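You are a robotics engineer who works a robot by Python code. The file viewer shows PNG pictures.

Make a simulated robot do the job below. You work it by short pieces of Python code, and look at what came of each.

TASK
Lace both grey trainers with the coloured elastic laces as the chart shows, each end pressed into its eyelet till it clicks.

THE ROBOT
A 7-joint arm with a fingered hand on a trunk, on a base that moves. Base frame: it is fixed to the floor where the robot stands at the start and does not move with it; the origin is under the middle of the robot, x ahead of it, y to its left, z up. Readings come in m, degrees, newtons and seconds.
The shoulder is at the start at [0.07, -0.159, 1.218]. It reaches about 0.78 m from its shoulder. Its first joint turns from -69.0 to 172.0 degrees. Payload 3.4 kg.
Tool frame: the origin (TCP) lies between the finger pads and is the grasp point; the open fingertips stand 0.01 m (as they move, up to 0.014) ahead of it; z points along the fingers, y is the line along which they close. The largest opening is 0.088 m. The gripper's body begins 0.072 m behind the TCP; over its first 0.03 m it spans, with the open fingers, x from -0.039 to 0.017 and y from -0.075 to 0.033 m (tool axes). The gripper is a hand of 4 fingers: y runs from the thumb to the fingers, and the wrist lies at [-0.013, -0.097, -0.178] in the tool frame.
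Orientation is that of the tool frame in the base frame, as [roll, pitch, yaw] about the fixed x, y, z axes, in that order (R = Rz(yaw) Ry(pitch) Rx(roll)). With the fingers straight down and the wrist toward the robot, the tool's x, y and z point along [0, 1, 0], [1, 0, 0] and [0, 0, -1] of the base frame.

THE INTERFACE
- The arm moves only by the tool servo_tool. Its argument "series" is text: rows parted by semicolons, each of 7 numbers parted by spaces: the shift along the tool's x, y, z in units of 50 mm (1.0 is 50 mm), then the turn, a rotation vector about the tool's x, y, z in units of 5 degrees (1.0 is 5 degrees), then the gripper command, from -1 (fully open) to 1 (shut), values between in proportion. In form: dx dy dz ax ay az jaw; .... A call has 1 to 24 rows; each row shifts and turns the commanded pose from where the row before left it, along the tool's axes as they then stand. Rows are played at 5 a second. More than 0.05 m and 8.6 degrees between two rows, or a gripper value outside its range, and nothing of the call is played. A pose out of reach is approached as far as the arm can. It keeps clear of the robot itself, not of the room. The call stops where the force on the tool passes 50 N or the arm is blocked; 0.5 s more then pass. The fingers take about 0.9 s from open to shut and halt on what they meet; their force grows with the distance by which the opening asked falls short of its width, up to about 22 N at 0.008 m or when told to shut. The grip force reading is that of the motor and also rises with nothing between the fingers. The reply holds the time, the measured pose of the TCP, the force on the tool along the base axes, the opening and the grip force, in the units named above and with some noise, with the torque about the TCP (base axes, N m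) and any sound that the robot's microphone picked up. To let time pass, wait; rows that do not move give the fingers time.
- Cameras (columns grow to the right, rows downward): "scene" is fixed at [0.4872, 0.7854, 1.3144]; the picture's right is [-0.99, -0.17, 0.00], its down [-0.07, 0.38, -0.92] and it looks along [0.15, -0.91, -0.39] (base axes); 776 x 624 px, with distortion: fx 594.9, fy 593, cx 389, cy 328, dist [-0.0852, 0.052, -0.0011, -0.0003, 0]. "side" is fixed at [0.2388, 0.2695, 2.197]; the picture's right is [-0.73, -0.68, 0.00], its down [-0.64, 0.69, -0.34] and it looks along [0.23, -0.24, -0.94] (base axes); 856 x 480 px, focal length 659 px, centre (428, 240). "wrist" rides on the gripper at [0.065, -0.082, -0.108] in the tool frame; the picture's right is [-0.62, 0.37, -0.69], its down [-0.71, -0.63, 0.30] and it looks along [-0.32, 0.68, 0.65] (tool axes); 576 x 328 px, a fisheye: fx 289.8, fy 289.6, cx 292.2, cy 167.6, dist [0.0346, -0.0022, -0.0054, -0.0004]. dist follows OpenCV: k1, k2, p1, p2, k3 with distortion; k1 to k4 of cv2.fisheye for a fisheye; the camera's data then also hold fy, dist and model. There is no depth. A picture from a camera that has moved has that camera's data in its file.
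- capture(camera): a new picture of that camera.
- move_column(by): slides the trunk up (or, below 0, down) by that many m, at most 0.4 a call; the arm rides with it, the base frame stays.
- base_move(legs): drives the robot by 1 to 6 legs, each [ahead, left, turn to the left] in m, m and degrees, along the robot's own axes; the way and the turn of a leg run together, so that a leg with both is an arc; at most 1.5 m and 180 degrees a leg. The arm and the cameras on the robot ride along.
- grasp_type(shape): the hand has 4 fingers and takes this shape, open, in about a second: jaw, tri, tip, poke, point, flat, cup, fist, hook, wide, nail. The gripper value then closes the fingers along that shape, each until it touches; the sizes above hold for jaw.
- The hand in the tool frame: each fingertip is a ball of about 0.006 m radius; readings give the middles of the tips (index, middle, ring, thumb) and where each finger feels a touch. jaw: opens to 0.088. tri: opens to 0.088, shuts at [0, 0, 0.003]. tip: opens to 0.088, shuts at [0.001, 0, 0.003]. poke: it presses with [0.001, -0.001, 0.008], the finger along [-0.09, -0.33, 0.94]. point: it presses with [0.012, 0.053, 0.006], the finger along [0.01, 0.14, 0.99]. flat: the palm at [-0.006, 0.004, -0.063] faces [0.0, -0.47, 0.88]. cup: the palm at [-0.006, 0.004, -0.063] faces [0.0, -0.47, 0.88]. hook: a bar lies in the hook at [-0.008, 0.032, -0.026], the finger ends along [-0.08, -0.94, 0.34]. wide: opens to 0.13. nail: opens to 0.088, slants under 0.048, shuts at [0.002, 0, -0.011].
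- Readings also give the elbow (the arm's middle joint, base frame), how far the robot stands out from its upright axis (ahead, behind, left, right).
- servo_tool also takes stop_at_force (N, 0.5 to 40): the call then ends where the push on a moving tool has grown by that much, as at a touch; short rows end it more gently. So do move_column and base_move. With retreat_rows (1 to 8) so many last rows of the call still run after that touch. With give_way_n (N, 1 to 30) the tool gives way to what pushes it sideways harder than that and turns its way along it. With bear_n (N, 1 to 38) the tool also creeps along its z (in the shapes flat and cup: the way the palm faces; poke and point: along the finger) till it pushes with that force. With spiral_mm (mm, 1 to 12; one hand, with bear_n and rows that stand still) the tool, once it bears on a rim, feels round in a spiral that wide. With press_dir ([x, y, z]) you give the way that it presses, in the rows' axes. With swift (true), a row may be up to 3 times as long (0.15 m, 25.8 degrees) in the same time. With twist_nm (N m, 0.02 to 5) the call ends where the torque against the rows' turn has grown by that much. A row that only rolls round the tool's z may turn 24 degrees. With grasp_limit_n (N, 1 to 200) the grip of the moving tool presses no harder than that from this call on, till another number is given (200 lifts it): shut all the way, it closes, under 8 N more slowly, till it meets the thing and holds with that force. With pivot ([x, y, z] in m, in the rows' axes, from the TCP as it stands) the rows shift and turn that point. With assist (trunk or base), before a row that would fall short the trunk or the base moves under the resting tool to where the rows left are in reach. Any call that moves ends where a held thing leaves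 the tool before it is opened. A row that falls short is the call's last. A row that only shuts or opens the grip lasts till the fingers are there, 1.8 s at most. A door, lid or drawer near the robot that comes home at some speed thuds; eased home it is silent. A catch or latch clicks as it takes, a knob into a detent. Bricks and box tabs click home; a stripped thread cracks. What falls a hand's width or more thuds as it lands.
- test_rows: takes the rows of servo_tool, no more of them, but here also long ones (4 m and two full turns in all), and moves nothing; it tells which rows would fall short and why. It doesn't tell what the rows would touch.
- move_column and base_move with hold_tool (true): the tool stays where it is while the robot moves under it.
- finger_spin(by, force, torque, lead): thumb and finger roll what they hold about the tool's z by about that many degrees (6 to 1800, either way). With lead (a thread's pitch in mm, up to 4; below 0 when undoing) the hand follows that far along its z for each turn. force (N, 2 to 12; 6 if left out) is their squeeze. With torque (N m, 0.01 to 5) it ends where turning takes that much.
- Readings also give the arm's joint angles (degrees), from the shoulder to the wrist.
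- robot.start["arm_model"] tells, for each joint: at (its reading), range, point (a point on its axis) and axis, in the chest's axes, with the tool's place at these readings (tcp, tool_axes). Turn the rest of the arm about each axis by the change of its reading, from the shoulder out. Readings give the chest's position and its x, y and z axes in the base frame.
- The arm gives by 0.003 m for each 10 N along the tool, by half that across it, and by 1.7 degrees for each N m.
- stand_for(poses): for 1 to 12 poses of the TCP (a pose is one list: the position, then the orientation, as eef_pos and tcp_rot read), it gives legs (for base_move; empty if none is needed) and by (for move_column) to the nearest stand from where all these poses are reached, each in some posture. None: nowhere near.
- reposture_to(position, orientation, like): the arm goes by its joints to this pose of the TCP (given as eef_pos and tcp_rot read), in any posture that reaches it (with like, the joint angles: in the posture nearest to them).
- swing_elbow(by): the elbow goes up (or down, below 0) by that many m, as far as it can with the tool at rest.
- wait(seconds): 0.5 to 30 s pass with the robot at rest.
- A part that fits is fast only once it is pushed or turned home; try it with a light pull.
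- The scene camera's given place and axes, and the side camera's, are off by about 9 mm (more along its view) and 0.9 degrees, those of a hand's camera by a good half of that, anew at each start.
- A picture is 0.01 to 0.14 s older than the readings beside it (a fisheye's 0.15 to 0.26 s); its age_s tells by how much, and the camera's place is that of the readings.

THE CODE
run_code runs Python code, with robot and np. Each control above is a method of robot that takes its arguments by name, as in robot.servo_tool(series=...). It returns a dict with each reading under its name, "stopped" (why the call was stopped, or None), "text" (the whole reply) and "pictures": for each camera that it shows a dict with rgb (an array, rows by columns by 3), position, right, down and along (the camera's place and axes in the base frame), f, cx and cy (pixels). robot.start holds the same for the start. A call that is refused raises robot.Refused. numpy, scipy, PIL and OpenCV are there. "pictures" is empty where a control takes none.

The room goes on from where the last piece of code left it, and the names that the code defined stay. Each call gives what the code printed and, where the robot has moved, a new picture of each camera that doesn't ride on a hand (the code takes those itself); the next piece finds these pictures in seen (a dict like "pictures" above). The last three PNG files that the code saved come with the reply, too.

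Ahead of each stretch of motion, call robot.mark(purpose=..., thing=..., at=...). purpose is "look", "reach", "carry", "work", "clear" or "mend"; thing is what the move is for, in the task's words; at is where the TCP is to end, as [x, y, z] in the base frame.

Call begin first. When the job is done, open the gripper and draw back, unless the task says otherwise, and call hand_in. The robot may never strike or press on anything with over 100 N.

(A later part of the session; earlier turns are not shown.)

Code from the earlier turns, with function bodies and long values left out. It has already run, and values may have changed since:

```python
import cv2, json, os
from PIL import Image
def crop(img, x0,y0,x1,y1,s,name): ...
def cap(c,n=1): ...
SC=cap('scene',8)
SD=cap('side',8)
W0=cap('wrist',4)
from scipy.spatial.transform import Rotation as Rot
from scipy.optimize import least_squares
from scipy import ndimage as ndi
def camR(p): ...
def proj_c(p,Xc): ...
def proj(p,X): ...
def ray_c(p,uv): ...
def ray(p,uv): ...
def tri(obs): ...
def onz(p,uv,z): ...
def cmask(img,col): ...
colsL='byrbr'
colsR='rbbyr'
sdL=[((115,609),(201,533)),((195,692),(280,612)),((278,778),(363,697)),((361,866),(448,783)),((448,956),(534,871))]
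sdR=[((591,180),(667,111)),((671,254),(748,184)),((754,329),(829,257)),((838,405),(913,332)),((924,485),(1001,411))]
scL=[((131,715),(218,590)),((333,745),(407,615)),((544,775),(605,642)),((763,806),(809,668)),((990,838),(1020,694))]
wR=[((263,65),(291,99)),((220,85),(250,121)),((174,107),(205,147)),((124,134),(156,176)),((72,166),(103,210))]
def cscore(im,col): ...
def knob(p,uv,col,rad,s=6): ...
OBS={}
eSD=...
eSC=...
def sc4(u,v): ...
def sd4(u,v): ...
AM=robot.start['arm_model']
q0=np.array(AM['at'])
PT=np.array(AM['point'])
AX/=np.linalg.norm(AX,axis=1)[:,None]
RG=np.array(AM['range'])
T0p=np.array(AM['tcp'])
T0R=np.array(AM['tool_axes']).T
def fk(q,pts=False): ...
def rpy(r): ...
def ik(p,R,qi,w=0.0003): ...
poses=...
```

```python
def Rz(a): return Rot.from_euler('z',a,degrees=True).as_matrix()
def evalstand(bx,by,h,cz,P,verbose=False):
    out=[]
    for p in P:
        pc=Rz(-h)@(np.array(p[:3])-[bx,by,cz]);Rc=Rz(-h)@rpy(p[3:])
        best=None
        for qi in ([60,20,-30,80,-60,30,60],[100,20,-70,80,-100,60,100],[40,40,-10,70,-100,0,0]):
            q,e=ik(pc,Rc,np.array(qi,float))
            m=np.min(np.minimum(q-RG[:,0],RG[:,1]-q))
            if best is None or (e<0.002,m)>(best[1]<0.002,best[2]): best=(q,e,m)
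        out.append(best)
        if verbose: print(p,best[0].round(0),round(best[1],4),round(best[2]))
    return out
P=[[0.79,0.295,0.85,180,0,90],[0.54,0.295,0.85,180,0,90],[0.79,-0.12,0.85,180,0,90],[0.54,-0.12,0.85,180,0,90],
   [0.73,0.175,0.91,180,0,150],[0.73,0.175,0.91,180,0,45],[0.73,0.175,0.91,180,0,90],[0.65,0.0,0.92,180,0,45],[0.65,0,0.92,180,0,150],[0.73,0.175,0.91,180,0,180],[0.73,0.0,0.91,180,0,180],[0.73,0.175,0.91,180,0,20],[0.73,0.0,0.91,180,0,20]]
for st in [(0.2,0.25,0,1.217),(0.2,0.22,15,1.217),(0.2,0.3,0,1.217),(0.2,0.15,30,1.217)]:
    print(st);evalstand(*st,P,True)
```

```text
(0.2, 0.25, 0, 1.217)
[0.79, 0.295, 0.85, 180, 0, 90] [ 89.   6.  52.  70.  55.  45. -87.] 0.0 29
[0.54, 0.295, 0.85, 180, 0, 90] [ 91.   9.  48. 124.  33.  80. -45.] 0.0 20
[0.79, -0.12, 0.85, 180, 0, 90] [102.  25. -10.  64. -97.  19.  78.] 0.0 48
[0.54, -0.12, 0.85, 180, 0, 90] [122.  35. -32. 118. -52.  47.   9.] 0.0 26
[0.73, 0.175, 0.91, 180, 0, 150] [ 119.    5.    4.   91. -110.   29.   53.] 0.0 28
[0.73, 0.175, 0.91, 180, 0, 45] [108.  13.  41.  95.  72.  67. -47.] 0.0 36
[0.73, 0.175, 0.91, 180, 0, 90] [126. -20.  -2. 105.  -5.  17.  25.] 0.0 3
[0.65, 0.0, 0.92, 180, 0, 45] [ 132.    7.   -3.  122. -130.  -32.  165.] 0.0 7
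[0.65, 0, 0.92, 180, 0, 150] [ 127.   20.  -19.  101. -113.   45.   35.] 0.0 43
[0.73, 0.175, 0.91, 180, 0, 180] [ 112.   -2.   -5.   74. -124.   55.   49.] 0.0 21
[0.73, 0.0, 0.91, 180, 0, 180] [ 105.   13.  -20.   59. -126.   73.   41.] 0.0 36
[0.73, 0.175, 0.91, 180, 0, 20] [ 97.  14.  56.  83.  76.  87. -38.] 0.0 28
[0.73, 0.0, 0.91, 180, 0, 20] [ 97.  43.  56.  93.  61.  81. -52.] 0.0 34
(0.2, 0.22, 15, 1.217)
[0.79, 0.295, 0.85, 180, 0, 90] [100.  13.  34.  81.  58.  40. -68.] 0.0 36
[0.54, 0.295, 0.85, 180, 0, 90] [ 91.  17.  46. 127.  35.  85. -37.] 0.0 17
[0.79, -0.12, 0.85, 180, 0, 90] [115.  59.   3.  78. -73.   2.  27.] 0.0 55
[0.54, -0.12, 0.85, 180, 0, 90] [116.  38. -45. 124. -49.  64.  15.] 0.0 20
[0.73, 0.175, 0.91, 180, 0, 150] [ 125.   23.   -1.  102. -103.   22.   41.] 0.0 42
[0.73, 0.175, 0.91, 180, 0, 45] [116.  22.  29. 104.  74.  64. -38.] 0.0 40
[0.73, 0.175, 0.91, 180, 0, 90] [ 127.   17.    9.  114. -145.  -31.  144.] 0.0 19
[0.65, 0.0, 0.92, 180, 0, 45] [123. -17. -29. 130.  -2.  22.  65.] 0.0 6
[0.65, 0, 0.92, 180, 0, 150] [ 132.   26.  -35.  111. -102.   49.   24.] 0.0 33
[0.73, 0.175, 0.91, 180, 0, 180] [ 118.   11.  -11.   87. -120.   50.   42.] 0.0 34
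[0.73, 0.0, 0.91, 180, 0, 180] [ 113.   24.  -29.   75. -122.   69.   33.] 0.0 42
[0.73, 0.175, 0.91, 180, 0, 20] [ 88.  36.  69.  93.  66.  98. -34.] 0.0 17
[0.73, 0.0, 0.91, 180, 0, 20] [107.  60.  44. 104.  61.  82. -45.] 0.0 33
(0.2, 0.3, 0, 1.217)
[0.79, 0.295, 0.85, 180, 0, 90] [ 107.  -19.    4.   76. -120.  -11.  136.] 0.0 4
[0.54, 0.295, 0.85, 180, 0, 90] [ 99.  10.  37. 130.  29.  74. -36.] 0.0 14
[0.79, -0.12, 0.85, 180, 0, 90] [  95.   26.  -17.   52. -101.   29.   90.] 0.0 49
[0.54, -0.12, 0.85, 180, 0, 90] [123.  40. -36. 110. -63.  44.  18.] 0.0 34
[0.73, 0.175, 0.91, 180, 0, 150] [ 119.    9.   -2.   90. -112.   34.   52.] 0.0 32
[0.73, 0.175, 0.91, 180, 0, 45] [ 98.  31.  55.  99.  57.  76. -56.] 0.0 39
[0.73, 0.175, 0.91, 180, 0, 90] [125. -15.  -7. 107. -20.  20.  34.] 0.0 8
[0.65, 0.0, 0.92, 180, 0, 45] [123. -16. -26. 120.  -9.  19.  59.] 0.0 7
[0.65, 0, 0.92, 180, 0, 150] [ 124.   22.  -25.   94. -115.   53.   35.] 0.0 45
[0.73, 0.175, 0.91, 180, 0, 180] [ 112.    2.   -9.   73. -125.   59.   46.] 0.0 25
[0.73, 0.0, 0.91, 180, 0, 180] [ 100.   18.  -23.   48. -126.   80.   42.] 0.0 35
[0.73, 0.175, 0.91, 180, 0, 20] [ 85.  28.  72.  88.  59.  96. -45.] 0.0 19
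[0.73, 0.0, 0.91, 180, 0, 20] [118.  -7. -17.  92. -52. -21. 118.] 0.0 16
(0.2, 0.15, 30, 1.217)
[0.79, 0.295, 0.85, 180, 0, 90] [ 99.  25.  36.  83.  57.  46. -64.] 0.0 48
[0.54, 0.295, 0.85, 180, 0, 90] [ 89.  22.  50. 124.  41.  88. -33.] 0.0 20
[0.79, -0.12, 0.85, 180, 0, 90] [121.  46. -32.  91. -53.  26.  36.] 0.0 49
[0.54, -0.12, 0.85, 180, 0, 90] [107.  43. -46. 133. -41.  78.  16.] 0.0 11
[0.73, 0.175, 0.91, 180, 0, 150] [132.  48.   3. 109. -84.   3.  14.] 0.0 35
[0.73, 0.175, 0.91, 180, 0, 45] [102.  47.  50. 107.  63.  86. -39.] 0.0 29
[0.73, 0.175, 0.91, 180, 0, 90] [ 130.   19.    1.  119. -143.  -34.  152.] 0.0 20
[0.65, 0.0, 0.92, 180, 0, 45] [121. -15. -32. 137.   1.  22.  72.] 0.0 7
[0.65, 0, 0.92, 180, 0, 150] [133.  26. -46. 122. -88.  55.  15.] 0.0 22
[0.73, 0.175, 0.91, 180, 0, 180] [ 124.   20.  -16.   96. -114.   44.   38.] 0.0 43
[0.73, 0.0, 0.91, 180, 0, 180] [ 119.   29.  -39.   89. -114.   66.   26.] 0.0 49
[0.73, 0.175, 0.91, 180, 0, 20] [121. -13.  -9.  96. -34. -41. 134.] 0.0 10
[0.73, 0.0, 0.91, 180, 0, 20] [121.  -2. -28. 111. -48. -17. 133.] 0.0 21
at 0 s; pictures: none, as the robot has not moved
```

```python
def ik2(p,R,qi):
    # best-conditioned solution on the start branch (q6>0,q5<0)
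    lo=RG[:,0]+3;hi=RG[:,1]-3
    def f(q):
        a,b=fk(q);u=(q-(lo+hi)/2)/((hi-lo)/2)
        return np.r_[(a-p),0.2*Rot.from_matrix(b@R.T).as_rotvec(),0.002*u**3,0.001*np.exp(-q[5]/20)]
    s=least_squares(f,np.clip(qi,lo+.1,hi-.1),bounds=(lo,hi),x_scale=50)
    return s.x,np.linalg.norm(s.fun[:6])
for st in [(0.2,0.25,0,1.10),(0.2,0.25,0,1.0),(0.18,0.22,15,1.10),(0.18,0.22,15,1.02)]:
    print(st)
    bx,by,h,cz=st
    for p in P:
        pc=Rz(-h)@(np.array(p[:3])-[bx,by,cz]);Rc=Rz(-h)@rpy(p[3:])
        q,e=ik2(pc,Rc,np.array([110,20,-50,90,-90,50,60.]))
        el=Rz(h)@fk(q,True)[2][3]+[bx,by,cz]
        print(p,q.round(0),round(e,4),el.round(2))
```

```text
(0.2, 0.25, 0, 1.1)
[0.79, 0.295, 0.85, 180, 0, 90] [125. -20.  14.  82. -65. -16.  84.] 0.0001 [0.5  0.19 1.23]
[0.54, 0.295, 0.85, 180, 0, 90] [115.  11.  56. 136.  55.  75. -46.] 0.0 [0.53 0.06 1.2 ]
[0.79, -0.12, 0.85, 180, 0, 90] [118.  10. -31.  76. -94.  33.  90.] 0.0 [0.52 0.03 1.2 ]
[0.54, -0.12, 0.85, 180, 0, 90] [132.   9. -51. 130. -66.  57.  36.] 0.0 [0.48 0.03 1.27]
[0.73, 0.175, 0.91, 180, 0, 150] [ 138.    2.    0.   97. -122.   37.   72.] 0.0 [0.48 0.08 1.29]
[0.73, 0.175, 0.91, 180, 0, 45] [144. -20.  10. 101. -49. -33. 107.] 0.0007 [0.45 0.19 1.29]
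[0.73, 0.175, 0.91, 180, 0, 90] [116.  40.  57. 111.  64.  57. -99.] 0.0 [ 0.48 -0.07  1.19]
[0.65, 0.0, 0.92, 180, 0, 45] [127.  67.  48. 127.  60.  85. -74.] 0.0 [ 0.38 -0.16  1.16]
[0.65, 0, 0.92, 180, 0, 150] [ 141.    4.  -32.  106. -113.   62.   45.] 0.0 [0.46 0.06 1.3 ]
[0.73, 0.175, 0.91, 180, 0, 180] [ 130.   -1.   -4.   80. -132.   61.   60.] 0.0 [0.5  0.1  1.26]
[0.73, 0.0, 0.91, 180, 0, 180] [ 120.    7.  -29.   66. -125.   83.   45.] 0.0 [0.52 0.04 1.22]
[0.73, 0.175, 0.91, 180, 0, 20] [138. -20.  11.  90. -39. -52. 118.] 0.0044 [0.46 0.19 1.28]
[0.73, 0.0, 0.91, 180, 0, 20] [135. -20. -19.  99. -17. -29.  87.] 0.0004 [0.48 0.18 1.27]
(0.2, 0.25, 0, 1.0)
[0.79, 0.295, 0.85, 180, 0, 90] [140. -20.  14.  84. -27. -21.  48.] 0.0002 [0.46 0.2  1.18]
[0.54, 0.295, 0.85, 180, 0, 90] [128.  19.  70. 138.  76.  76. -60.] 0.0 [0.49 0.03 1.16]
[0.79, -0.12, 0.85, 180, 0, 90] [ 126.    3.  -42.   78. -102.   43.  104.] 0.0 [0.51 0.06 1.15]
[0.54, -0.12, 0.85, 180, 0, 90] [143.  -5. -63. 132. -85.  60.  56.] 0.0 [0.45 0.09 1.22]
[0.73, 0.175, 0.91, 180, 0, 150] [ 150.   -2.   -3.   94. -130.   48.   87.] 0.0 [0.43 0.1  1.23]
[0.73, 0.175, 0.91, 180, 0, 45] [157. -20.  10.  99. -29. -41.  84.] 0.0014 [0.4  0.19 1.23]
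[0.73, 0.175, 0.91, 180, 0, 90] [ 161.  -20.   -1.  109. -139.   18.  157.] 0.0001 [0.38 0.19 1.24]
[0.65, 0.0, 0.92, 180, 0, 45] [ 166.  -20.  -23.  128. -134.   14.  169.] 0.026 [0.36 0.18 1.25]
[0.65, 0, 0.92, 180, 0, 150] [ 151.   -3.  -38.  103. -120.   73.   57.] 0.0 [0.42 0.09 1.23]
[0.73, 0.175, 0.91, 180, 0, 180] [ 140.   -2.   -5.   78. -136.   71.   69.] 0.0 [0.47 0.1  1.2 ]
[0.73, 0.0, 0.91, 180, 0, 180] [ 130.    7.  -30.   63. -129.   92.   53.] 0.0 [0.5  0.05 1.16]
[0.73, 0.175, 0.91, 180, 0, 20] [151. -20.  11.  89. -29. -59. 104.] 0.0084 [0.42 0.19 1.22]
[0.73, 0.0, 0.91, 180, 0, 20] [148. -20. -19.  97. -10. -40.  74.] 0.0013 [0.43 0.18 1.21]
(0.18, 0.22, 15, 1.1)
[0.79, 0.295, 0.85, 180, 0, 90] [126. -16.  -1.  86. -54. -10.  81.] 0.0001 [0.5  0.22 1.24]
[0.54, 0.295, 0.85, 180, 0, 90] [121.  18.  48. 138.  58.  73. -40.] 0.0 [0.54 0.09 1.22]
[0.79, -0.12, 0.85, 180, 0, 90] [116.  16. -47.  83. -80.  41.  85.] 0.0 [0.55 0.06 1.2 ]
[0.54, -0.12, 0.85, 180, 0, 90] [126.  16. -64. 134. -63.  67.  37.] 0.0 [0.53 0.05 1.25]
[0.73, 0.175, 0.91, 180, 0, 150] [ 140.    5.  -15.  102. -111.   40.   65.] 0.0 [0.49 0.11 1.3 ]
[0.73, 0.175, 0.91, 180, 0, 45] [142. -20.  -6. 105. -34. -27.  99.] 0.0004 [0.44 0.22 1.29]
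[0.73, 0.175, 0.91, 180, 0, 90] [117.  57.  56. 115.  60.  64. -98.] 0.0 [ 0.5  -0.09  1.16]
[0.65, 0.0, 0.92, 180, 0, 45] [159.   7. -19. 132.  80.  22. -45.] 0.0 [0.42 0.08 1.35]
[0.65, 0, 0.92, 180, 0, 150] [ 138.    5.  -50.  111. -104.   70.   39.] 0.0 [0.49 0.09 1.29]
[0.73, 0.175, 0.91, 180, 0, 180] [ 132.    4.  -19.   87. -122.   63.   54.] 0.0 [0.51 0.12 1.27]
[0.73, 0.0, 0.91, 180, 0, 180] [ 123.   15.  -42.   74. -119.   84.   39.] 0.0 [0.54 0.06 1.23]
[0.73, 0.175, 0.91, 180, 0, 20] [137. -20.  -6.  94. -25. -47. 111.] 0.0026 [0.46 0.23 1.27]
[0.73, 0.0, 0.91, 180, 0, 20] [133. -15. -32. 104.  -7. -26.  80.] 0.0003 [0.48 0.2  1.27]
(0.18, 0.22, 15, 1.02)
[0.79, 0.295, 0.85, 180, 0, 90] [137. -14.   1.  88. -25. -16.  51.] 0.0001 [0.47 0.21 1.2 ]
[0.54, 0.295, 0.85, 180, 0, 90] [130.  27.  59. 140.  73.  77. -53.] 0.0 [0.52 0.04 1.18]
[0.79, -0.12, 0.85, 180, 0, 90] [122.   9. -57.  85. -87.  49.  96.] 0.0 [0.54 0.08 1.15]
[0.54, -0.12, 0.85, 180, 0, 90] [132.   4. -77. 136. -77.  71.  51.] 0.0 [0.5 0.1 1.2]
[0.73, 0.175, 0.91, 180, 0, 150] [ 150.   -0.  -20.  100. -118.   49.   78.] 0.0 [0.45 0.12 1.25]
[0.73, 0.175, 0.91, 180, 0, 45] [153. -20.  -6. 104. -22. -36.  83.] 0.0008 [0.4  0.21 1.24]
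[0.73, 0.175, 0.91, 180, 0, 90] [ 156.  -19.  -15.  114. -122.   16.  143.] 0.0001 [0.39 0.2  1.25]
[0.65, 0.0, 0.92, 180, 0, 45] [165. -14. -29. 129. -12. -14.  50.] 0.0001 [0.37 0.16 1.28]
[0.65, 0, 0.92, 180, 0, 150] [ 145.   -2.  -56.  109. -111.   78.   49.] 0.0 [0.46 0.12 1.24]
[0.73, 0.175, 0.91, 180, 0, 180] [ 140.    1.  -22.   85. -126.   71.   62.] 0.0 [0.48 0.12 1.22]
[0.73, 0.0, 0.91, 180, 0, 180] [ 131.   13.  -45.   73. -123.   91.   46.] 0.0 [0.52 0.06 1.18]
[0.73, 0.175, 0.91, 180, 0, 20] [147. -20.  -7.  94. -20. -54. 102.] 0.0052 [0.43 0.22 1.23]
[0.73, 0.0, 0.91, 180, 0, 20] [143. -17. -35. 103.  -3. -36.  70.] 0.0008 [0.45 0.2  1.22]
at 0 s; pictures: none, as the robot has not moved
```

```python
VIEWS={}
def state(r):
    global LAST
    LAST=r
    return r
def brief(r):
    print({k:r[k] for k in ['stopped','clock','eef_pos','tcp_rot','wrist_force','finger_gap','finger_force','joint angles'] if k in r})
    ex=[l for l in r['text'].split('\n') if not any(l.startswith(k) for k in ['clock','eef_pos','tcp_rot','wrist_force:','finger_gap','finger_force','joint angles','elbow','trunk travel','robot x','stands out','chest','shape','fingertips','wrist_torque'])]
    if ex: print('   >>',' | '.join(ex))
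def wview(name,n=4):
    p=cap('wrist',n); p['tcp']=np.array(LAST['eef_pos']);p['rot']=np.array(LAST['tcp_rot']);VIEWS[name]=p;return p
def show(p,name,s=2,box=None,gain=1.0):
    im=np.clip(p['avg']*gain,0,255).astype(np.uint8)
    if box: im=im[box[1]:box[3],box[0]:box[2]]
    Image.fromarray(cv2.resize(im,None,fx=s,fy=s,interpolation=cv2.INTER_CUBIC)).save(name)
W0['tcp']=np.array(robot.start['eef_pos']);W0['rot']=np.array(robot.start['tcp_rot']);VIEWS['w0']=W0
robot.mark(purpose='reach',thing='coloured elastic laces',at=[0.63,-0.18,1.167])
r=state(robot.base_move(legs=[[0.2,0.24,0]]));print(r['text'])
p=wview('w1');show(p,'a.png')
SC1=cap('scene',4);SD1=cap('side',4)
r=state(robot.move_column(by=-0.1));print(r['text'])
p=wview('w2');show(p,'b.png')
```

```text
clock: 2.5
eef_pos: [0.6303, -0.1749, 1.2679]
tcp_rot: [-179.9, 0.0, 90.0]
wrist_force: [0.5, -0.8, -0.2]
wrist_torque: [-0.04, -0.03, 0.01]
finger_gap: 0.0875
finger_force: 0.0
shape: jaw
fingertips: [[0.0049, 0.0493, 0.0022], [-0.0095, 0.0504, 0.0026], [-0.0236, 0.0503, 0.0003], [-0.0001, -0.0495, 0.0009]]
joint angles: [146.5, -6.8, -73.3, 91.3, -109.7, 76.2, 100.8]
elbow: [0.4312, 0.0891, 1.4453]
trunk travel left (down, up): [-0.84, 0.0]
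robot x, y, heading: [0.1981, 0.2429, -0.0]
stands out: [0.494, 0.254, 0.262, 0.471]
chest position: [0.2013, 0.2413, 1.2167]
chest axes: [[1.0, -0.0001, -0.0009], [0.0001, 1.0, 0.0007], [0.0009, -0.0007, 1.0]]
clock: 4.3
eef_pos: [0.6294, -0.1758, 1.168]
tcp_rot: [-179.9, -0.1, 90.0]
wrist_force: [0.2, -0.6, 0.6]
wrist_torque: [-0.07, 0.0, 0.0]
finger_gap: 0.0875
finger_force: 0.0
shape: jaw
fingertips: [[0.0049, 0.0493, 0.0022], [-0.0095, 0.0504, 0.0026], [-0.0236, 0.0503, 0.0003], [-0.0001, -0.0495, 0.0009]]
joint angles: [146.7, -6.7, -73.2, 91.1, -109.9, 76.1, 101.0]
elbow: [0.4311, 0.0895, 1.3466]
trunk travel left (down, up): [-0.74, 0.1]
robot x, y, heading: [0.1982, 0.243, -0.0]
stands out: [0.494, 0.254, 0.262, 0.472]
chest position: [0.2006, 0.2407, 1.1171]
chest axes: [[1.0, -0.0002, -0.0003], [0.0002, 1.0, 0.0012], [0.0003, -0.0012, 1.0]]
at 4 s; pictures: scene, side, a.png, b.png
```

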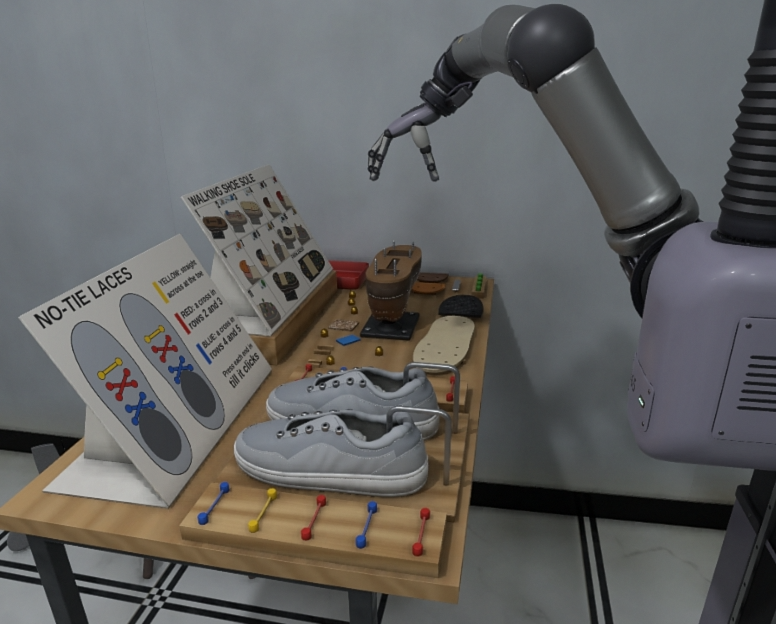

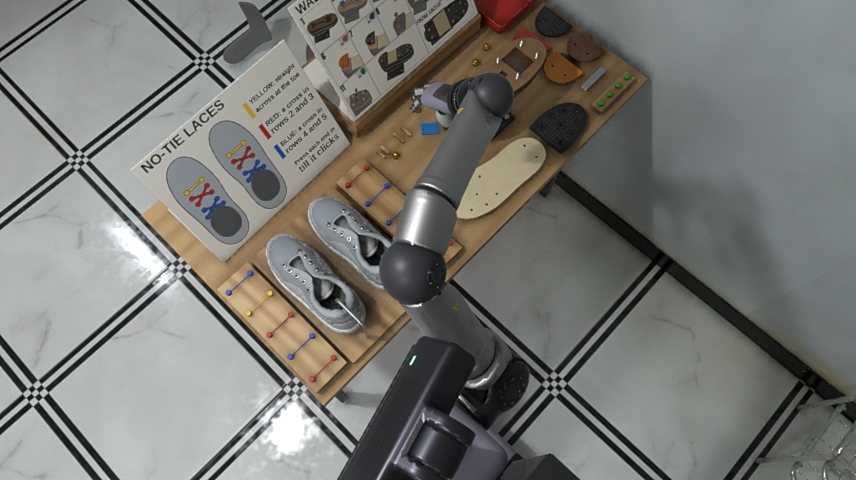

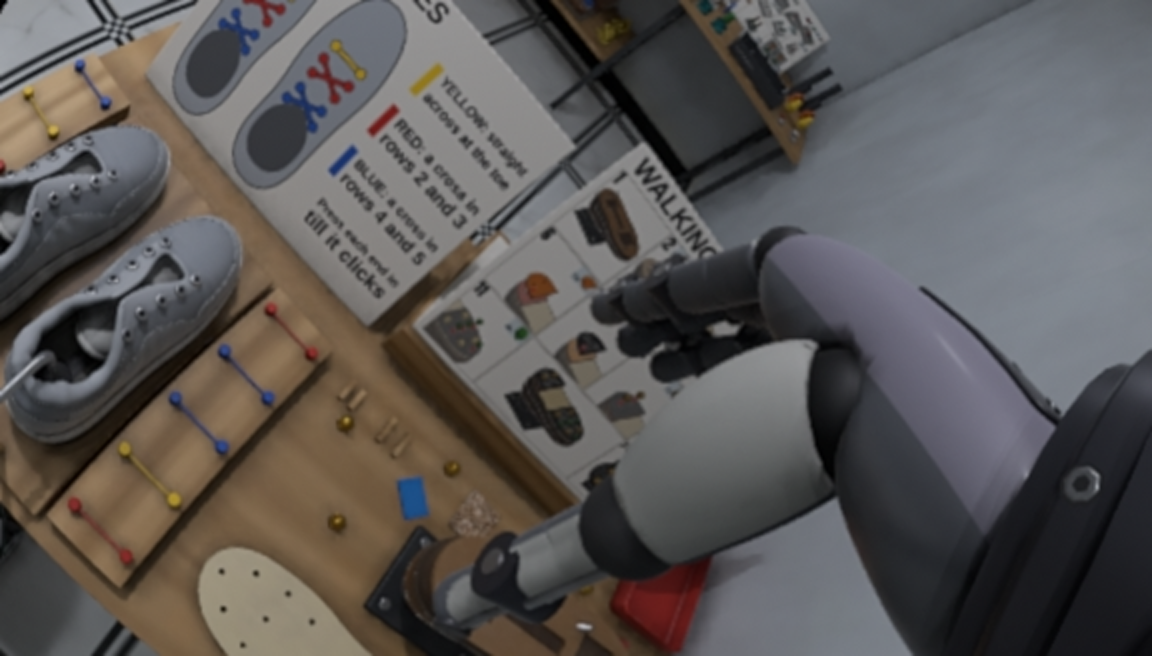

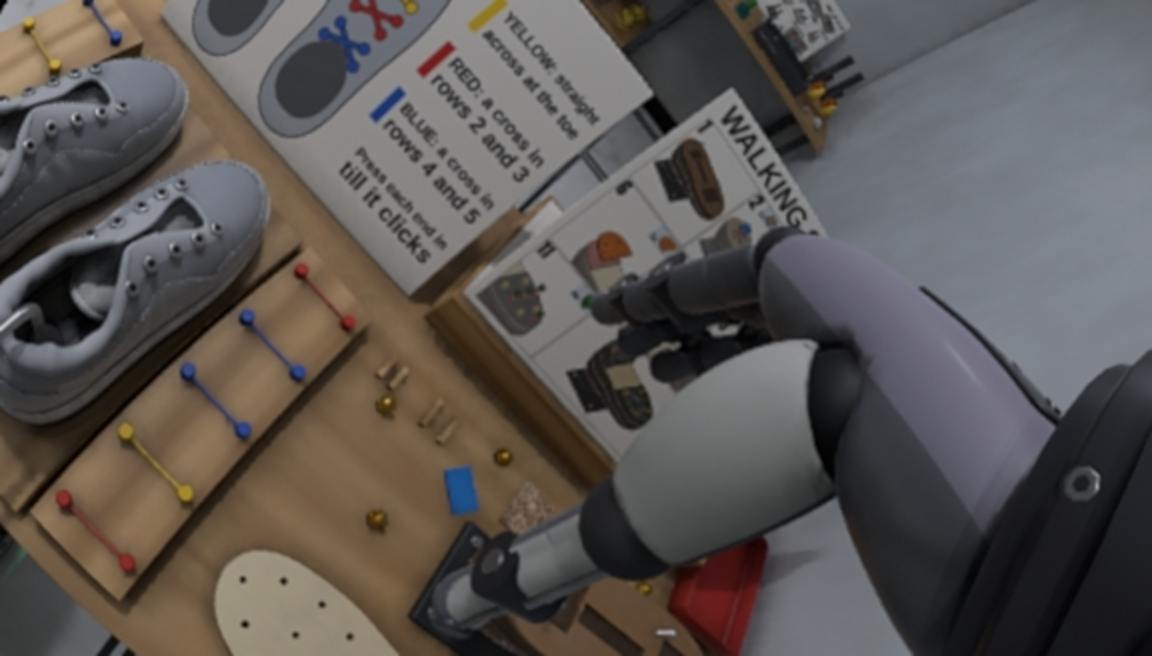

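```python
for n,p in VIEWS.items():
    Rt=rpy(p['rot']);print(n,Rt.T@(p['position']-p['tcp']),(camR(p)@Rt).round(4).tolist())
for i in range(4):
    r=robot.capture(camera='wrist');print(r.keys(),r['pictures']['wrist']['position'],r['pictures']['wrist']['along'])
wk={'w1':{'R00':(270,309),'R01':(312,353),'R10':(224,351),'R11':(267,398),'R20':(175,398),'R21':(222,447),'R30':(125,450),'R31':(174,500),'R40':(74,505),'R41':(127,557),'L00':(79,65),'L01':(105,102),'L10':(28,92),'L11':(53,131)},
    'w2':{'R00':(301,271),'R01':(348,322),'R10':(247,317),'R11':(297,372),'R20':(187,371),'R21':(243,430),'R30':(125,432),'R31':(186,493),'R40':(64,498),'R41':(127,563),'L01':(116,37),'L10':(29,24),'L11':(55,65)}}
def kcol(n): return (colsL if n[0]=='L' else colsR)[int(n[1])]
for v in wk:
    for n,uv in wk[v].items():
        k=knob(VIEWS[v],np.array(uv)/2-.25,kcol(n),3.3 if v=='w1' else 3.8)
        if k is not None: OBS[n][v]=k[0]
        print(v,n,k)
show(VIEWS['w2'],'a.png',6,(0,20,150,190),1.3)
show(VIEWS['w1'],'b.png',6,(0,50,150,200),1.3)
show(VIEWS['w2'],'c.png',5,(200,100,420,328),1.5)
```

```text
w0 [ 0.065  -0.0824 -0.1106] [[-0.6214, 0.3684, -0.6915], [-0.7137, -0.6304, 0.3055], [-0.3233, 0.6833, 0.6546]]
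w1 [ 0.0642 -0.0811 -0.1091] [[-0.6196, 0.3688, -0.6929], [-0.7156, -0.628, 0.3057], [-0.3224, 0.6853, 0.653]]
w2 [ 0.0639 -0.0817 -0.109 ] [[-0.6191, 0.3671, -0.6942], [-0.7144, -0.6302, 0.3039], [-0.3259, 0.6841, 0.6525]]
dict_keys(['stopped', 'text', 'taken', 'pictures']) [ 0.5479 -0.1121  1.2773] [ 0.683  -0.3248 -0.6543]
dict_keys(['stopped', 'text', 'taken', 'pictures']) [ 0.5479 -0.1121  1.2773] [ 0.683  -0.3248 -0.6543]
dict_keys(['stopped', 'text', 'taken', 'pictures']) [ 0.5479 -0.1121  1.2773] [ 0.683  -0.3248 -0.6543]
dict_keys(['stopped', 'text', 'taken', 'pictures']) [ 0.5479 -0.1121  1.2773] [ 0.683  -0.3248 -0.6543]
w1 R00 (array([135.0736, 154.3807]), np.float64(3.09))
w1 R01 (array([155.2076, 176.357 ]), np.float64(3.24))
w1 R10 (array([111.9513, 175.2385]), np.float64(3.28))
w1 R11 (array([133.468 , 198.3034]), np.float64(3.4))
w1 R20 (array([ 87.3976, 198.784 ]), np.float64(3.34))
w1 R21 (array([110.3132, 222.7755]), np.float64(3.49))
w1 R30 (array([ 62.0892, 224.8042]), np.float64(3.9))
w1 R31 (array([ 86.5183, 249.7026]), np.float64(4.2))
w1 R40 (array([ 36.9601, 252.1837]), np.float64(3.5))
w1 R41 (array([ 62.5394, 277.7749]), np.float64(3.52))
w1 L00 (array([39.3297, 31.6223]), np.float64(2.95))
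w1 L01 (array([52.1426, 50.4757]), np.float64(3.12))
w1 L10 (array([13.9428, 46.5874]), np.float64(3.13))
w1 L11 (array([26.0199, 65.3999]), np.float64(3.55))
w2 R00 (array([150.219 , 135.1014]), np.float64(3.57))
w2 R01 (array([173.4251, 161.0068]), np.float64(3.68))
w2 R10 (array([123.2179, 158.1251]), np.float64(3.75))
w2 R11 (array([148.4072, 185.6777]), np.float64(3.91))
w2 R20 (array([ 93.6522, 185.3493]), np.float64(4.0))
w2 R21 (array([121.0076, 214.4102]), np.float64(4.02))
w2 R30 (array([ 62.6397, 216.1244]), np.float64(4.63))
w2 R31 (array([ 92.057 , 246.6086]), np.float64(4.8))
w2 R40 (array([ 31.736 , 249.4065]), np.float64(4.3))
w2 R41 (array([ 63.017 , 280.9065]), np.float64(4.25))
w2 L01 (array([57.2857, 17.9465]), np.float64(3.46))
w2 L10 (array([14.062 , 12.6276]), np.float64(3.35))
w2 L11 (array([26.8143, 32.4986]), np.float64(3.88))
at 4 s; pictures: a.png, b.png, c.png
```

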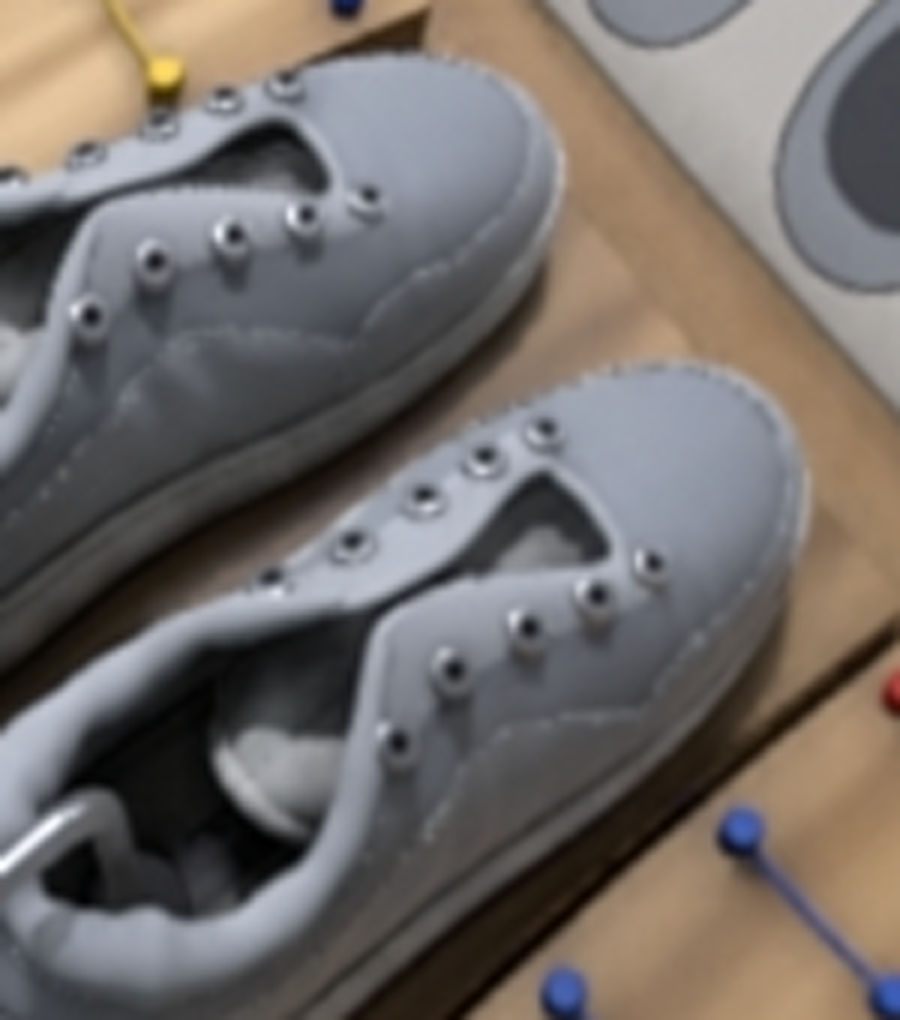

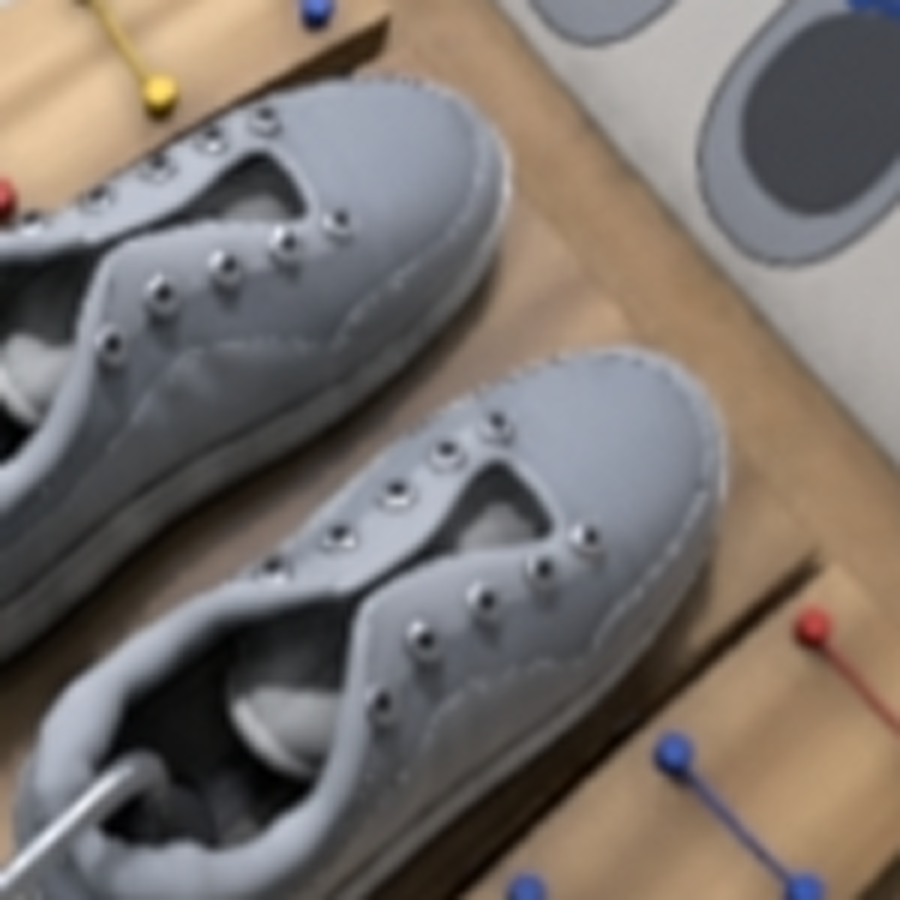

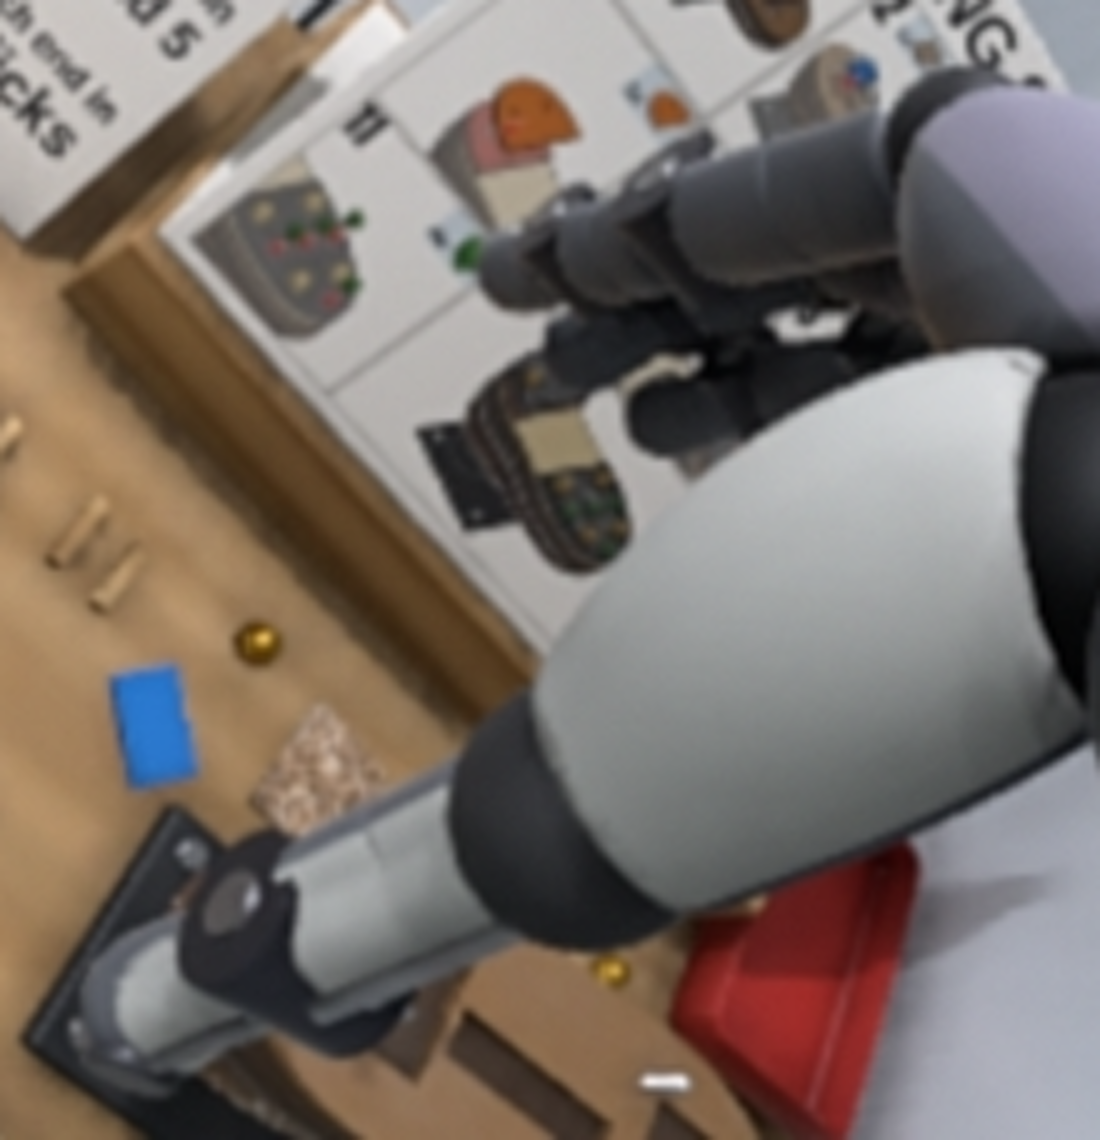

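```python
def dark(p,uv,rad,s=8):
    n=int(np.ceil(rad*2.2))+2;x0,y0=max(int(round(uv[0]))-n,0),max(int(round(uv[1]))-n,0)
    g=p['avg'][y0:y0+2*n+1,x0:x0+2*n+1].mean(2)
    g=cv2.resize(g,None,fx=s,fy=s,interpolation=cv2.INTER_CUBIC)
    gs=cv2.GaussianBlur(g,(0,0),rad*s*0.45)
    yy,xx=np.mgrid[:g.shape[0],:g.shape[1]]
    U=x0+(xx+.5)/s-.5;V=y0+(yy+.5)/s-.5
    m=np.hypot(U-uv[0],V-uv[1])<rad*1.1
    i=np.argmin(np.where(m,gs,1e9));return np.array([U.flat[i],V.flat[i]])
ew={'w2':((0,20),{'Al':[(286,84),(225,96),(160,120),(87,152),None],'Ar':[(367,198),(303,216),(232,236),(155,260),(90,315)],'Bl':[(543,431),(486,459),(425,495),(353,542),(272,579)],'Br':[(650,564),(595,595),(526,627),(452,668),(397,742)]}),
    'w1':((0,50),{'Al':[(265,120),(212,137),(158,163),(96,194),None],'Ar':[(338,220),(286,242),(227,265),(162,292),(113,346)],'Bl':[(498,424),(448,451),(398,488),(340,533),(273,567)],'Br':[(587,537),(541,569),(484,599),(423,637),(381,702)]})}
for v,(o,d) in ew.items():
    for k,l in d.items():
        for i,uv in enumerate(l):
            if uv: OBS[f'{k[0]}{i+1}{k[1]}'][v]=dark(VIEWS[v],np.array(o)+(np.array(uv)+.5)/6-.5,1.3)
for n in OBS:
    if n[0] in 'AB':
        if n[2]=='r': OBS[n].pop('sc',None)
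        else: OBS[n]['sc']=dark(SC,OBS[n]['sc'],1.5)
CAMS=dict(VIEWS);CAMS['sc']=SC;CAMS['sd']=SD
MT=np.array([0.0645,-0.0818,-0.109]);MR=Rot.from_matrix(np.array([[-0.62,0.368,-0.693],[-0.7146,-0.6295,0.305],[-0.3239,0.6842,0.6534]])).as_matrix()
def corr(p,e):
    q=dict(p);R=camR(p);q['position']=np.array(p['position'])+R.T@e[:3]
    R2=Rot.from_rotvec(e[3:]).as_matrix()@R;q['right'],q['down'],q['along']=R2;return q
def toolcam(e):
    p=dict(W0);p['position']=MT;p['right'],p['down'],p['along']=MR;return corr(p,e)
TIPOBS=[]  # (tool xyz, uv, sigma)
CE={'w':np.zeros(6),'sc':np.zeros(6),'sd':np.zeros(6)}
PTS={}
def cam(v): 
    return corr(VIEWS[v] if v in VIEWS else CAMS[v],CE[v if v in('sc','sd') else 'w'])
def fix(p,kind='w'): return corr(p,CE[kind])
def BA(verbose=True,sig_pose=(0.0003,0.0007)):
    names=[n for n in OBS if len(OBS[n])>=2]
    vs=sorted({v for n in names for v in OBS[n]})
    wv=[v for v in vs if v not in('sc','sd')]
    X0=[PTS[n] if n in PTS else tri([(cam(v),uv) for v,uv in OBS[n].items()])[0] for n in names]
    x0=np.r_[CE['w'],CE['sc'],CE['sd'],np.zeros(6*len(wv)),np.ravel(X0)]
    idx={v:[i for i,n in enumerate(names) if v in OBS[n]] for v in vs}
    uvs={v:np.array([OBS[names[i]][v] for i in idx[v]]) for v in vs}
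    sg={v:np.array([0.7 if (v=='sd' and names[i][0] in 'AB') else 0.4 for i in idx[v]])[:,None] for v in vs}
    base={v:{k:x for k,x in (VIEWS[v] if v in VIEWS else CAMS[v]).items() if k not in('rgb','avg')} for v in vs}
    Li=[i for i,n in enumerate(names) if n[0] in 'LR']
    o=18+6*len(wv)
    def f(x,det=False):
        X=x[o:].reshape(-1,3);res=[];D={}
        for v in vs:
            e=x[6:12] if v=='sc' else x[12:18] if v=='sd' else x[:6]+x[18+6*wv.index(v):24+6*wv.index(v)]
            d=proj(corr(base[v],e),X[idx[v]])-uvs[v];D[v]=d;res.append((d/sg[v]).ravel())
        if det: return D
        res.append(x[:6]/np.r_[[0.003]*3,[0.006]*3]);res.append(x[6:12]/np.r_[0.006,0.006,0.01,[0.01]*3]);res.append(x[12:18]/np.r_[0.006,0.006,0.01,[0.01]*3])
        res.append((x[18:o].reshape(-1,6)/np.r_[[sig_pose[0]]*3,[sig_pose[1]]*3]).ravel())
        res.append((X[Li,2]-X[Li,2].mean())/0.0004)
        tc=toolcam(x[:6])
        for a,uv,s in TIPOBS: res.append((proj(tc,a)[0]-uv)/s)
        return np.concatenate(res)
    s=least_squares(f,x0,loss='soft_l1',f_scale=2,x_scale=0.001)
    x=s.x;CE['w'],CE['sc'],CE['sd']=x[:6].copy(),x[6:12].copy(),x[12:18].copy()
    for i,n in enumerate(names): PTS[n]=x[o+3*i:o+3*i+3].copy()
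    if verbose:
        D=f(x,True)
        print({v:round(float(np.sqrt((D[v]**2).mean())),2) for v in vs});print(CE)
        C=np.linalg.pinv(s.jac.T@s.jac);print('sd w',np.sqrt(np.diag(C))[:6],'pt',np.sqrt(np.diag(C))[o:].reshape(-1,3).mean(0))
    return f(x,True),idx,names
print(proj(toolcam(np.zeros(6)),np.array(LAST['fingertips'])))
_=BA()
for n in PTS: print(n,PTS[n])
```

```text
[[305.1946 158.0036]
 [318.7507 173.2959]
 [333.7655 187.4288]
 [235.9852 305.308 ]]
{'sc': 0.13, 'sd': 0.2, 'w0': 0.08, 'w1': 0.16, 'w2': 0.13}
{'w': array([0.0001, 0.0006, 0.0001, 0.0083, 0.0062, 0.0034]), 'sc': array([-0.    , -0.0009, -0.0101,  0.0088,  0.0061, -0.0057]), 'sd': array([-0.0007, -0.0003,  0.0046, -0.0058, -0.0042, -0.0077])}
sd w [0.0027 0.0028 0.0028 0.0027 0.0033 0.0025] pt [0.0032 0.0033 0.0035]
L00 [0.809  0.281  0.8252]
L01 [0.8075 0.2208 0.8253]
L10 [0.7431 0.2816 0.8245]
L11 [0.7415 0.2217 0.8255]
L20 [0.677  0.2842 0.8251]
L21 [0.6757 0.2231 0.8254]
L30 [0.6113 0.2855 0.8252]
L31 [0.61   0.2252 0.8252]
L40 [0.5453 0.2871 0.8251]
L41 [0.544  0.226  0.8254]
R00 [ 0.8008 -0.0709  0.8252]
R01 [ 0.7995 -0.1313  0.8252]
R10 [ 0.7353 -0.0694  0.8253]
R11 [ 0.7337 -0.1295  0.8252]
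R20 [ 0.6691 -0.068   0.8253]
R21 [ 0.6676 -0.1281  0.8252]
R30 [ 0.6024 -0.0667  0.8252]
R31 [ 0.601  -0.1269  0.8253]
R40 [ 0.5365 -0.0651  0.8252]
R41 [ 0.535  -0.1253  0.8252]
A1l [0.7466 0.1626 0.8802]
A2l [0.7268 0.1639 0.8866]
A3l [0.7061 0.1626 0.8924]
A4l [0.684  0.1615 0.8975]
A5l [0.6642 0.1665 0.8977]
A1r [0.7464 0.1183 0.8788]
A2r [0.7268 0.1192 0.8836]
A3r [0.7058 0.121  0.8902]
A4r [0.6836 0.1233 0.8951]
A5r [0.6625 0.1185 0.8976]
B1l [0.7441 0.0351 0.8797]
B2l [0.724  0.0357 0.8866]
B3l [0.7032 0.0344 0.8919]
B4l [0.6809 0.0335 0.897 ]
B5l [0.6607 0.038  0.8979]
B1r [ 0.7434 -0.0098  0.8781]
B2r [ 0.7237 -0.0093  0.8842]
B3r [ 0.7028 -0.0069  0.8897]
B4r [ 0.6808 -0.0049  0.8943]
B5r [ 0.6594 -0.0104  0.8978]
at 4 s; pictures: none, as the robot has not moved
```

```python
def pose():
    p=robot.capture(camera='wrist')['pictures']['wrist']
    R=camR(p).T@MR   # tool axes in base
    return np.array(p['position'])-R@MT,R
def Rdown(yaw): return rpy([180,0,yaw])
def g_of(gap): return float(np.clip(1-gap/0.044,-1,1))
GRIP=-1.0
def mkrows(p0,R0,seq):
    rows=[];p,R=p0,R0
    for (pn,Rn,g) in seq:
        d=R.T@(pn-p)/0.05;a=np.degrees(Rot.from_matrix(R.T@Rn).as_rotvec())/5
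        rows.append(' '.join(f'{x:.5f}' for x in (*d,*a,g)));p,R=pn,Rn
    return '; '.join(rows)
def plan(p0,R0,wps,g0,v=0.03,w=6.5,blend=0.02,nmin=2,ease=True):
    # wps: list of (pos,R,grip); returns eased samples along a corner-rounded path
    Ps=[p0]+[np.array(x[0],float) for x in wps];Rs=[R0]+[x[1] for x in wps];Gs=[g0]+[x[2] for x in wps]
    L=[max(np.linalg.norm(Ps[i+1]-Ps[i])/v,np.degrees(Rot.from_matrix(Rs[i].T@Rs[i+1]).magnitude())/w,1e-3) for i in range(len(wps))]
    S=np.r_[0,np.cumsum(L)];N=400;s=np.linspace(0,S[-1],N)
    rv=np.array([Rot.from_matrix(R0.T@R).as_rotvec() for R in Rs])
    A=np.c_[np.array(Ps),rv,Gs];Y=np.stack([np.interp(s,S,A[:,k]) for k in range(7)],1)
    if len(wps)>1 and blend>0:
        k=int(min(blend/v,min(L)*0.9)/S[-1]*N)
        if k>1:
            ext=np.r_[2*Y[0]-Y[k:0:-1],Y,2*Y[-1]-Y[-2:-k-2:-1]]
            Y=np.stack([np.convolve(ext[:,j],np.ones(2*k+1)/(2*k+1),'valid') for j in range(7)],1)
    n=max(nmin,int(np.ceil(S[-1]*(1.25 if ease else 1))))
    t=np.arange(1,n+1)/n
    if ease: t=t-0.55*np.sin(2*np.pi*t)/(2*np.pi)
    out=[]
    for u in t:
        y=np.array([np.interp(u*S[-1],s,Y[:,j]) for j in range(7)])
        out.append((y[:3],R0@Rot.from_rotvec(y[3:6]).as_matrix(),float(np.clip(y[6],-1,1))))
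    return out
def go(wps,v=0.03,w=6.5,blend=0.02,hold=0,nmin=2,ease=True,test=False,start=None,**kw):
    global GRIP
    p0,R0=pose() if start is None else start
    wps=[(np.array(a,float),(Rdown(b) if np.isscalar(b) else (R0 if b is None else b)),(GRIP if c is None else c)) for a,b,c in wps]
    seq=plan(p0,R0,wps,GRIP,v,w,blend,nmin,ease);seq+= [seq[-1]]*hold
    if test: return robot.test_rows(series=mkrows(p0,R0,seq[:24]))
    while seq:
        part,seq=seq[:24],seq[24:]
        r=state(robot.servo_tool(series=mkrows(p0,R0,part),**kw));p0,R0,GRIP=part[-1]
        if r['stopped']: break
    return r
def where():
    p,R=pose();print('pose',p,Rot.from_matrix(R).as_euler('xyz',degrees=True).round(2));return p,R
where()
print(go([([0.605,-0.135,0.99],115,g_of(0.05)),([0.601,-0.127,0.875],135,g_of(0.034))],test=True)['text'])
robot.mark(purpose='reach',thing='yellow lace',at=[0.601,-0.127,0.875])
r=state(robot.grasp_type(shape='tri'));print(r['text'])
r=go([([0.605,-0.135,0.99],115,g_of(0.05))]);brief(r);print(r['fingertips']);where()
p=wview('w3');show(p,'a.png')
```

```text
pose [ 0.6295 -0.1767  1.1682] [-179.92    0.01   89.93]
every row is in reach
fingertips at the last pose, as now bent (base frame): [[0.631, -0.087, 0.874], [0.642, -0.096, 0.873], [0.652, -0.106, 0.876], [0.565, -0.161, 0.875]]
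clock: 5.2
eef_pos: [0.6284, -0.1768, 1.1689]
tcp_rot: [-180.0, -0.1, 90.0]
wrist_force: [-0.4, -0.1, 0.6]
wrist_torque: [0.01, -0.01, -0.03]
finger_gap: 0.0861
finger_force: 0.1
shape: tri
fingertips: [[0.0068, 0.049, 0.0022], [-0.0069, 0.0507, 0.0028], [-0.0211, -0.0057, -0.0418], [-0.0001, -0.0495, 0.0009]]
joint angles: [146.6, -6.7, -73.2, 91.1, -109.8, 76.1, 100.9]
elbow: [0.4311, 0.0895, 1.3466]
trunk travel left (down, up): [-0.74, 0.1]
robot x, y, heading: [0.1982, 0.243, -0.0]
stands out: [0.494, 0.254, 0.262, 0.472]
chest position: [0.2007, 0.2406, 1.1172]
chest axes: [[1.0, -0.0002, -0.0004], [0.0002, 1.0, 0.0012], [0.0004, -0.0012, 1.0]]
{'stopped': None, 'clock': 7.8, 'eef_pos': [0.6048, -0.1337, 0.9911], 'tcp_rot': [180.0, 0.0, 114.8], 'wrist_force': [-0.1, 0.5, 0.9], 'finger_gap': 0.0502, 'finger_force': 0.1, 'joint angles': [141.6, 0.6, -58.2, 111.5, -100.2, 68.8, 56.5]}
   >> joints allow a turn about the tool's z of: [50.0, -190.0]
[[0.0068, 0.0312, 0.0032], [-0.0078, 0.0314, 0.0031], [-0.0208, -0.0057, -0.046], [0.0006, -0.0324, 0.0028]]
pose [ 0.6043 -0.1337  0.9901] [179.93   0.02 114.72]
at 8 s; pictures: scene, side, a.png
```

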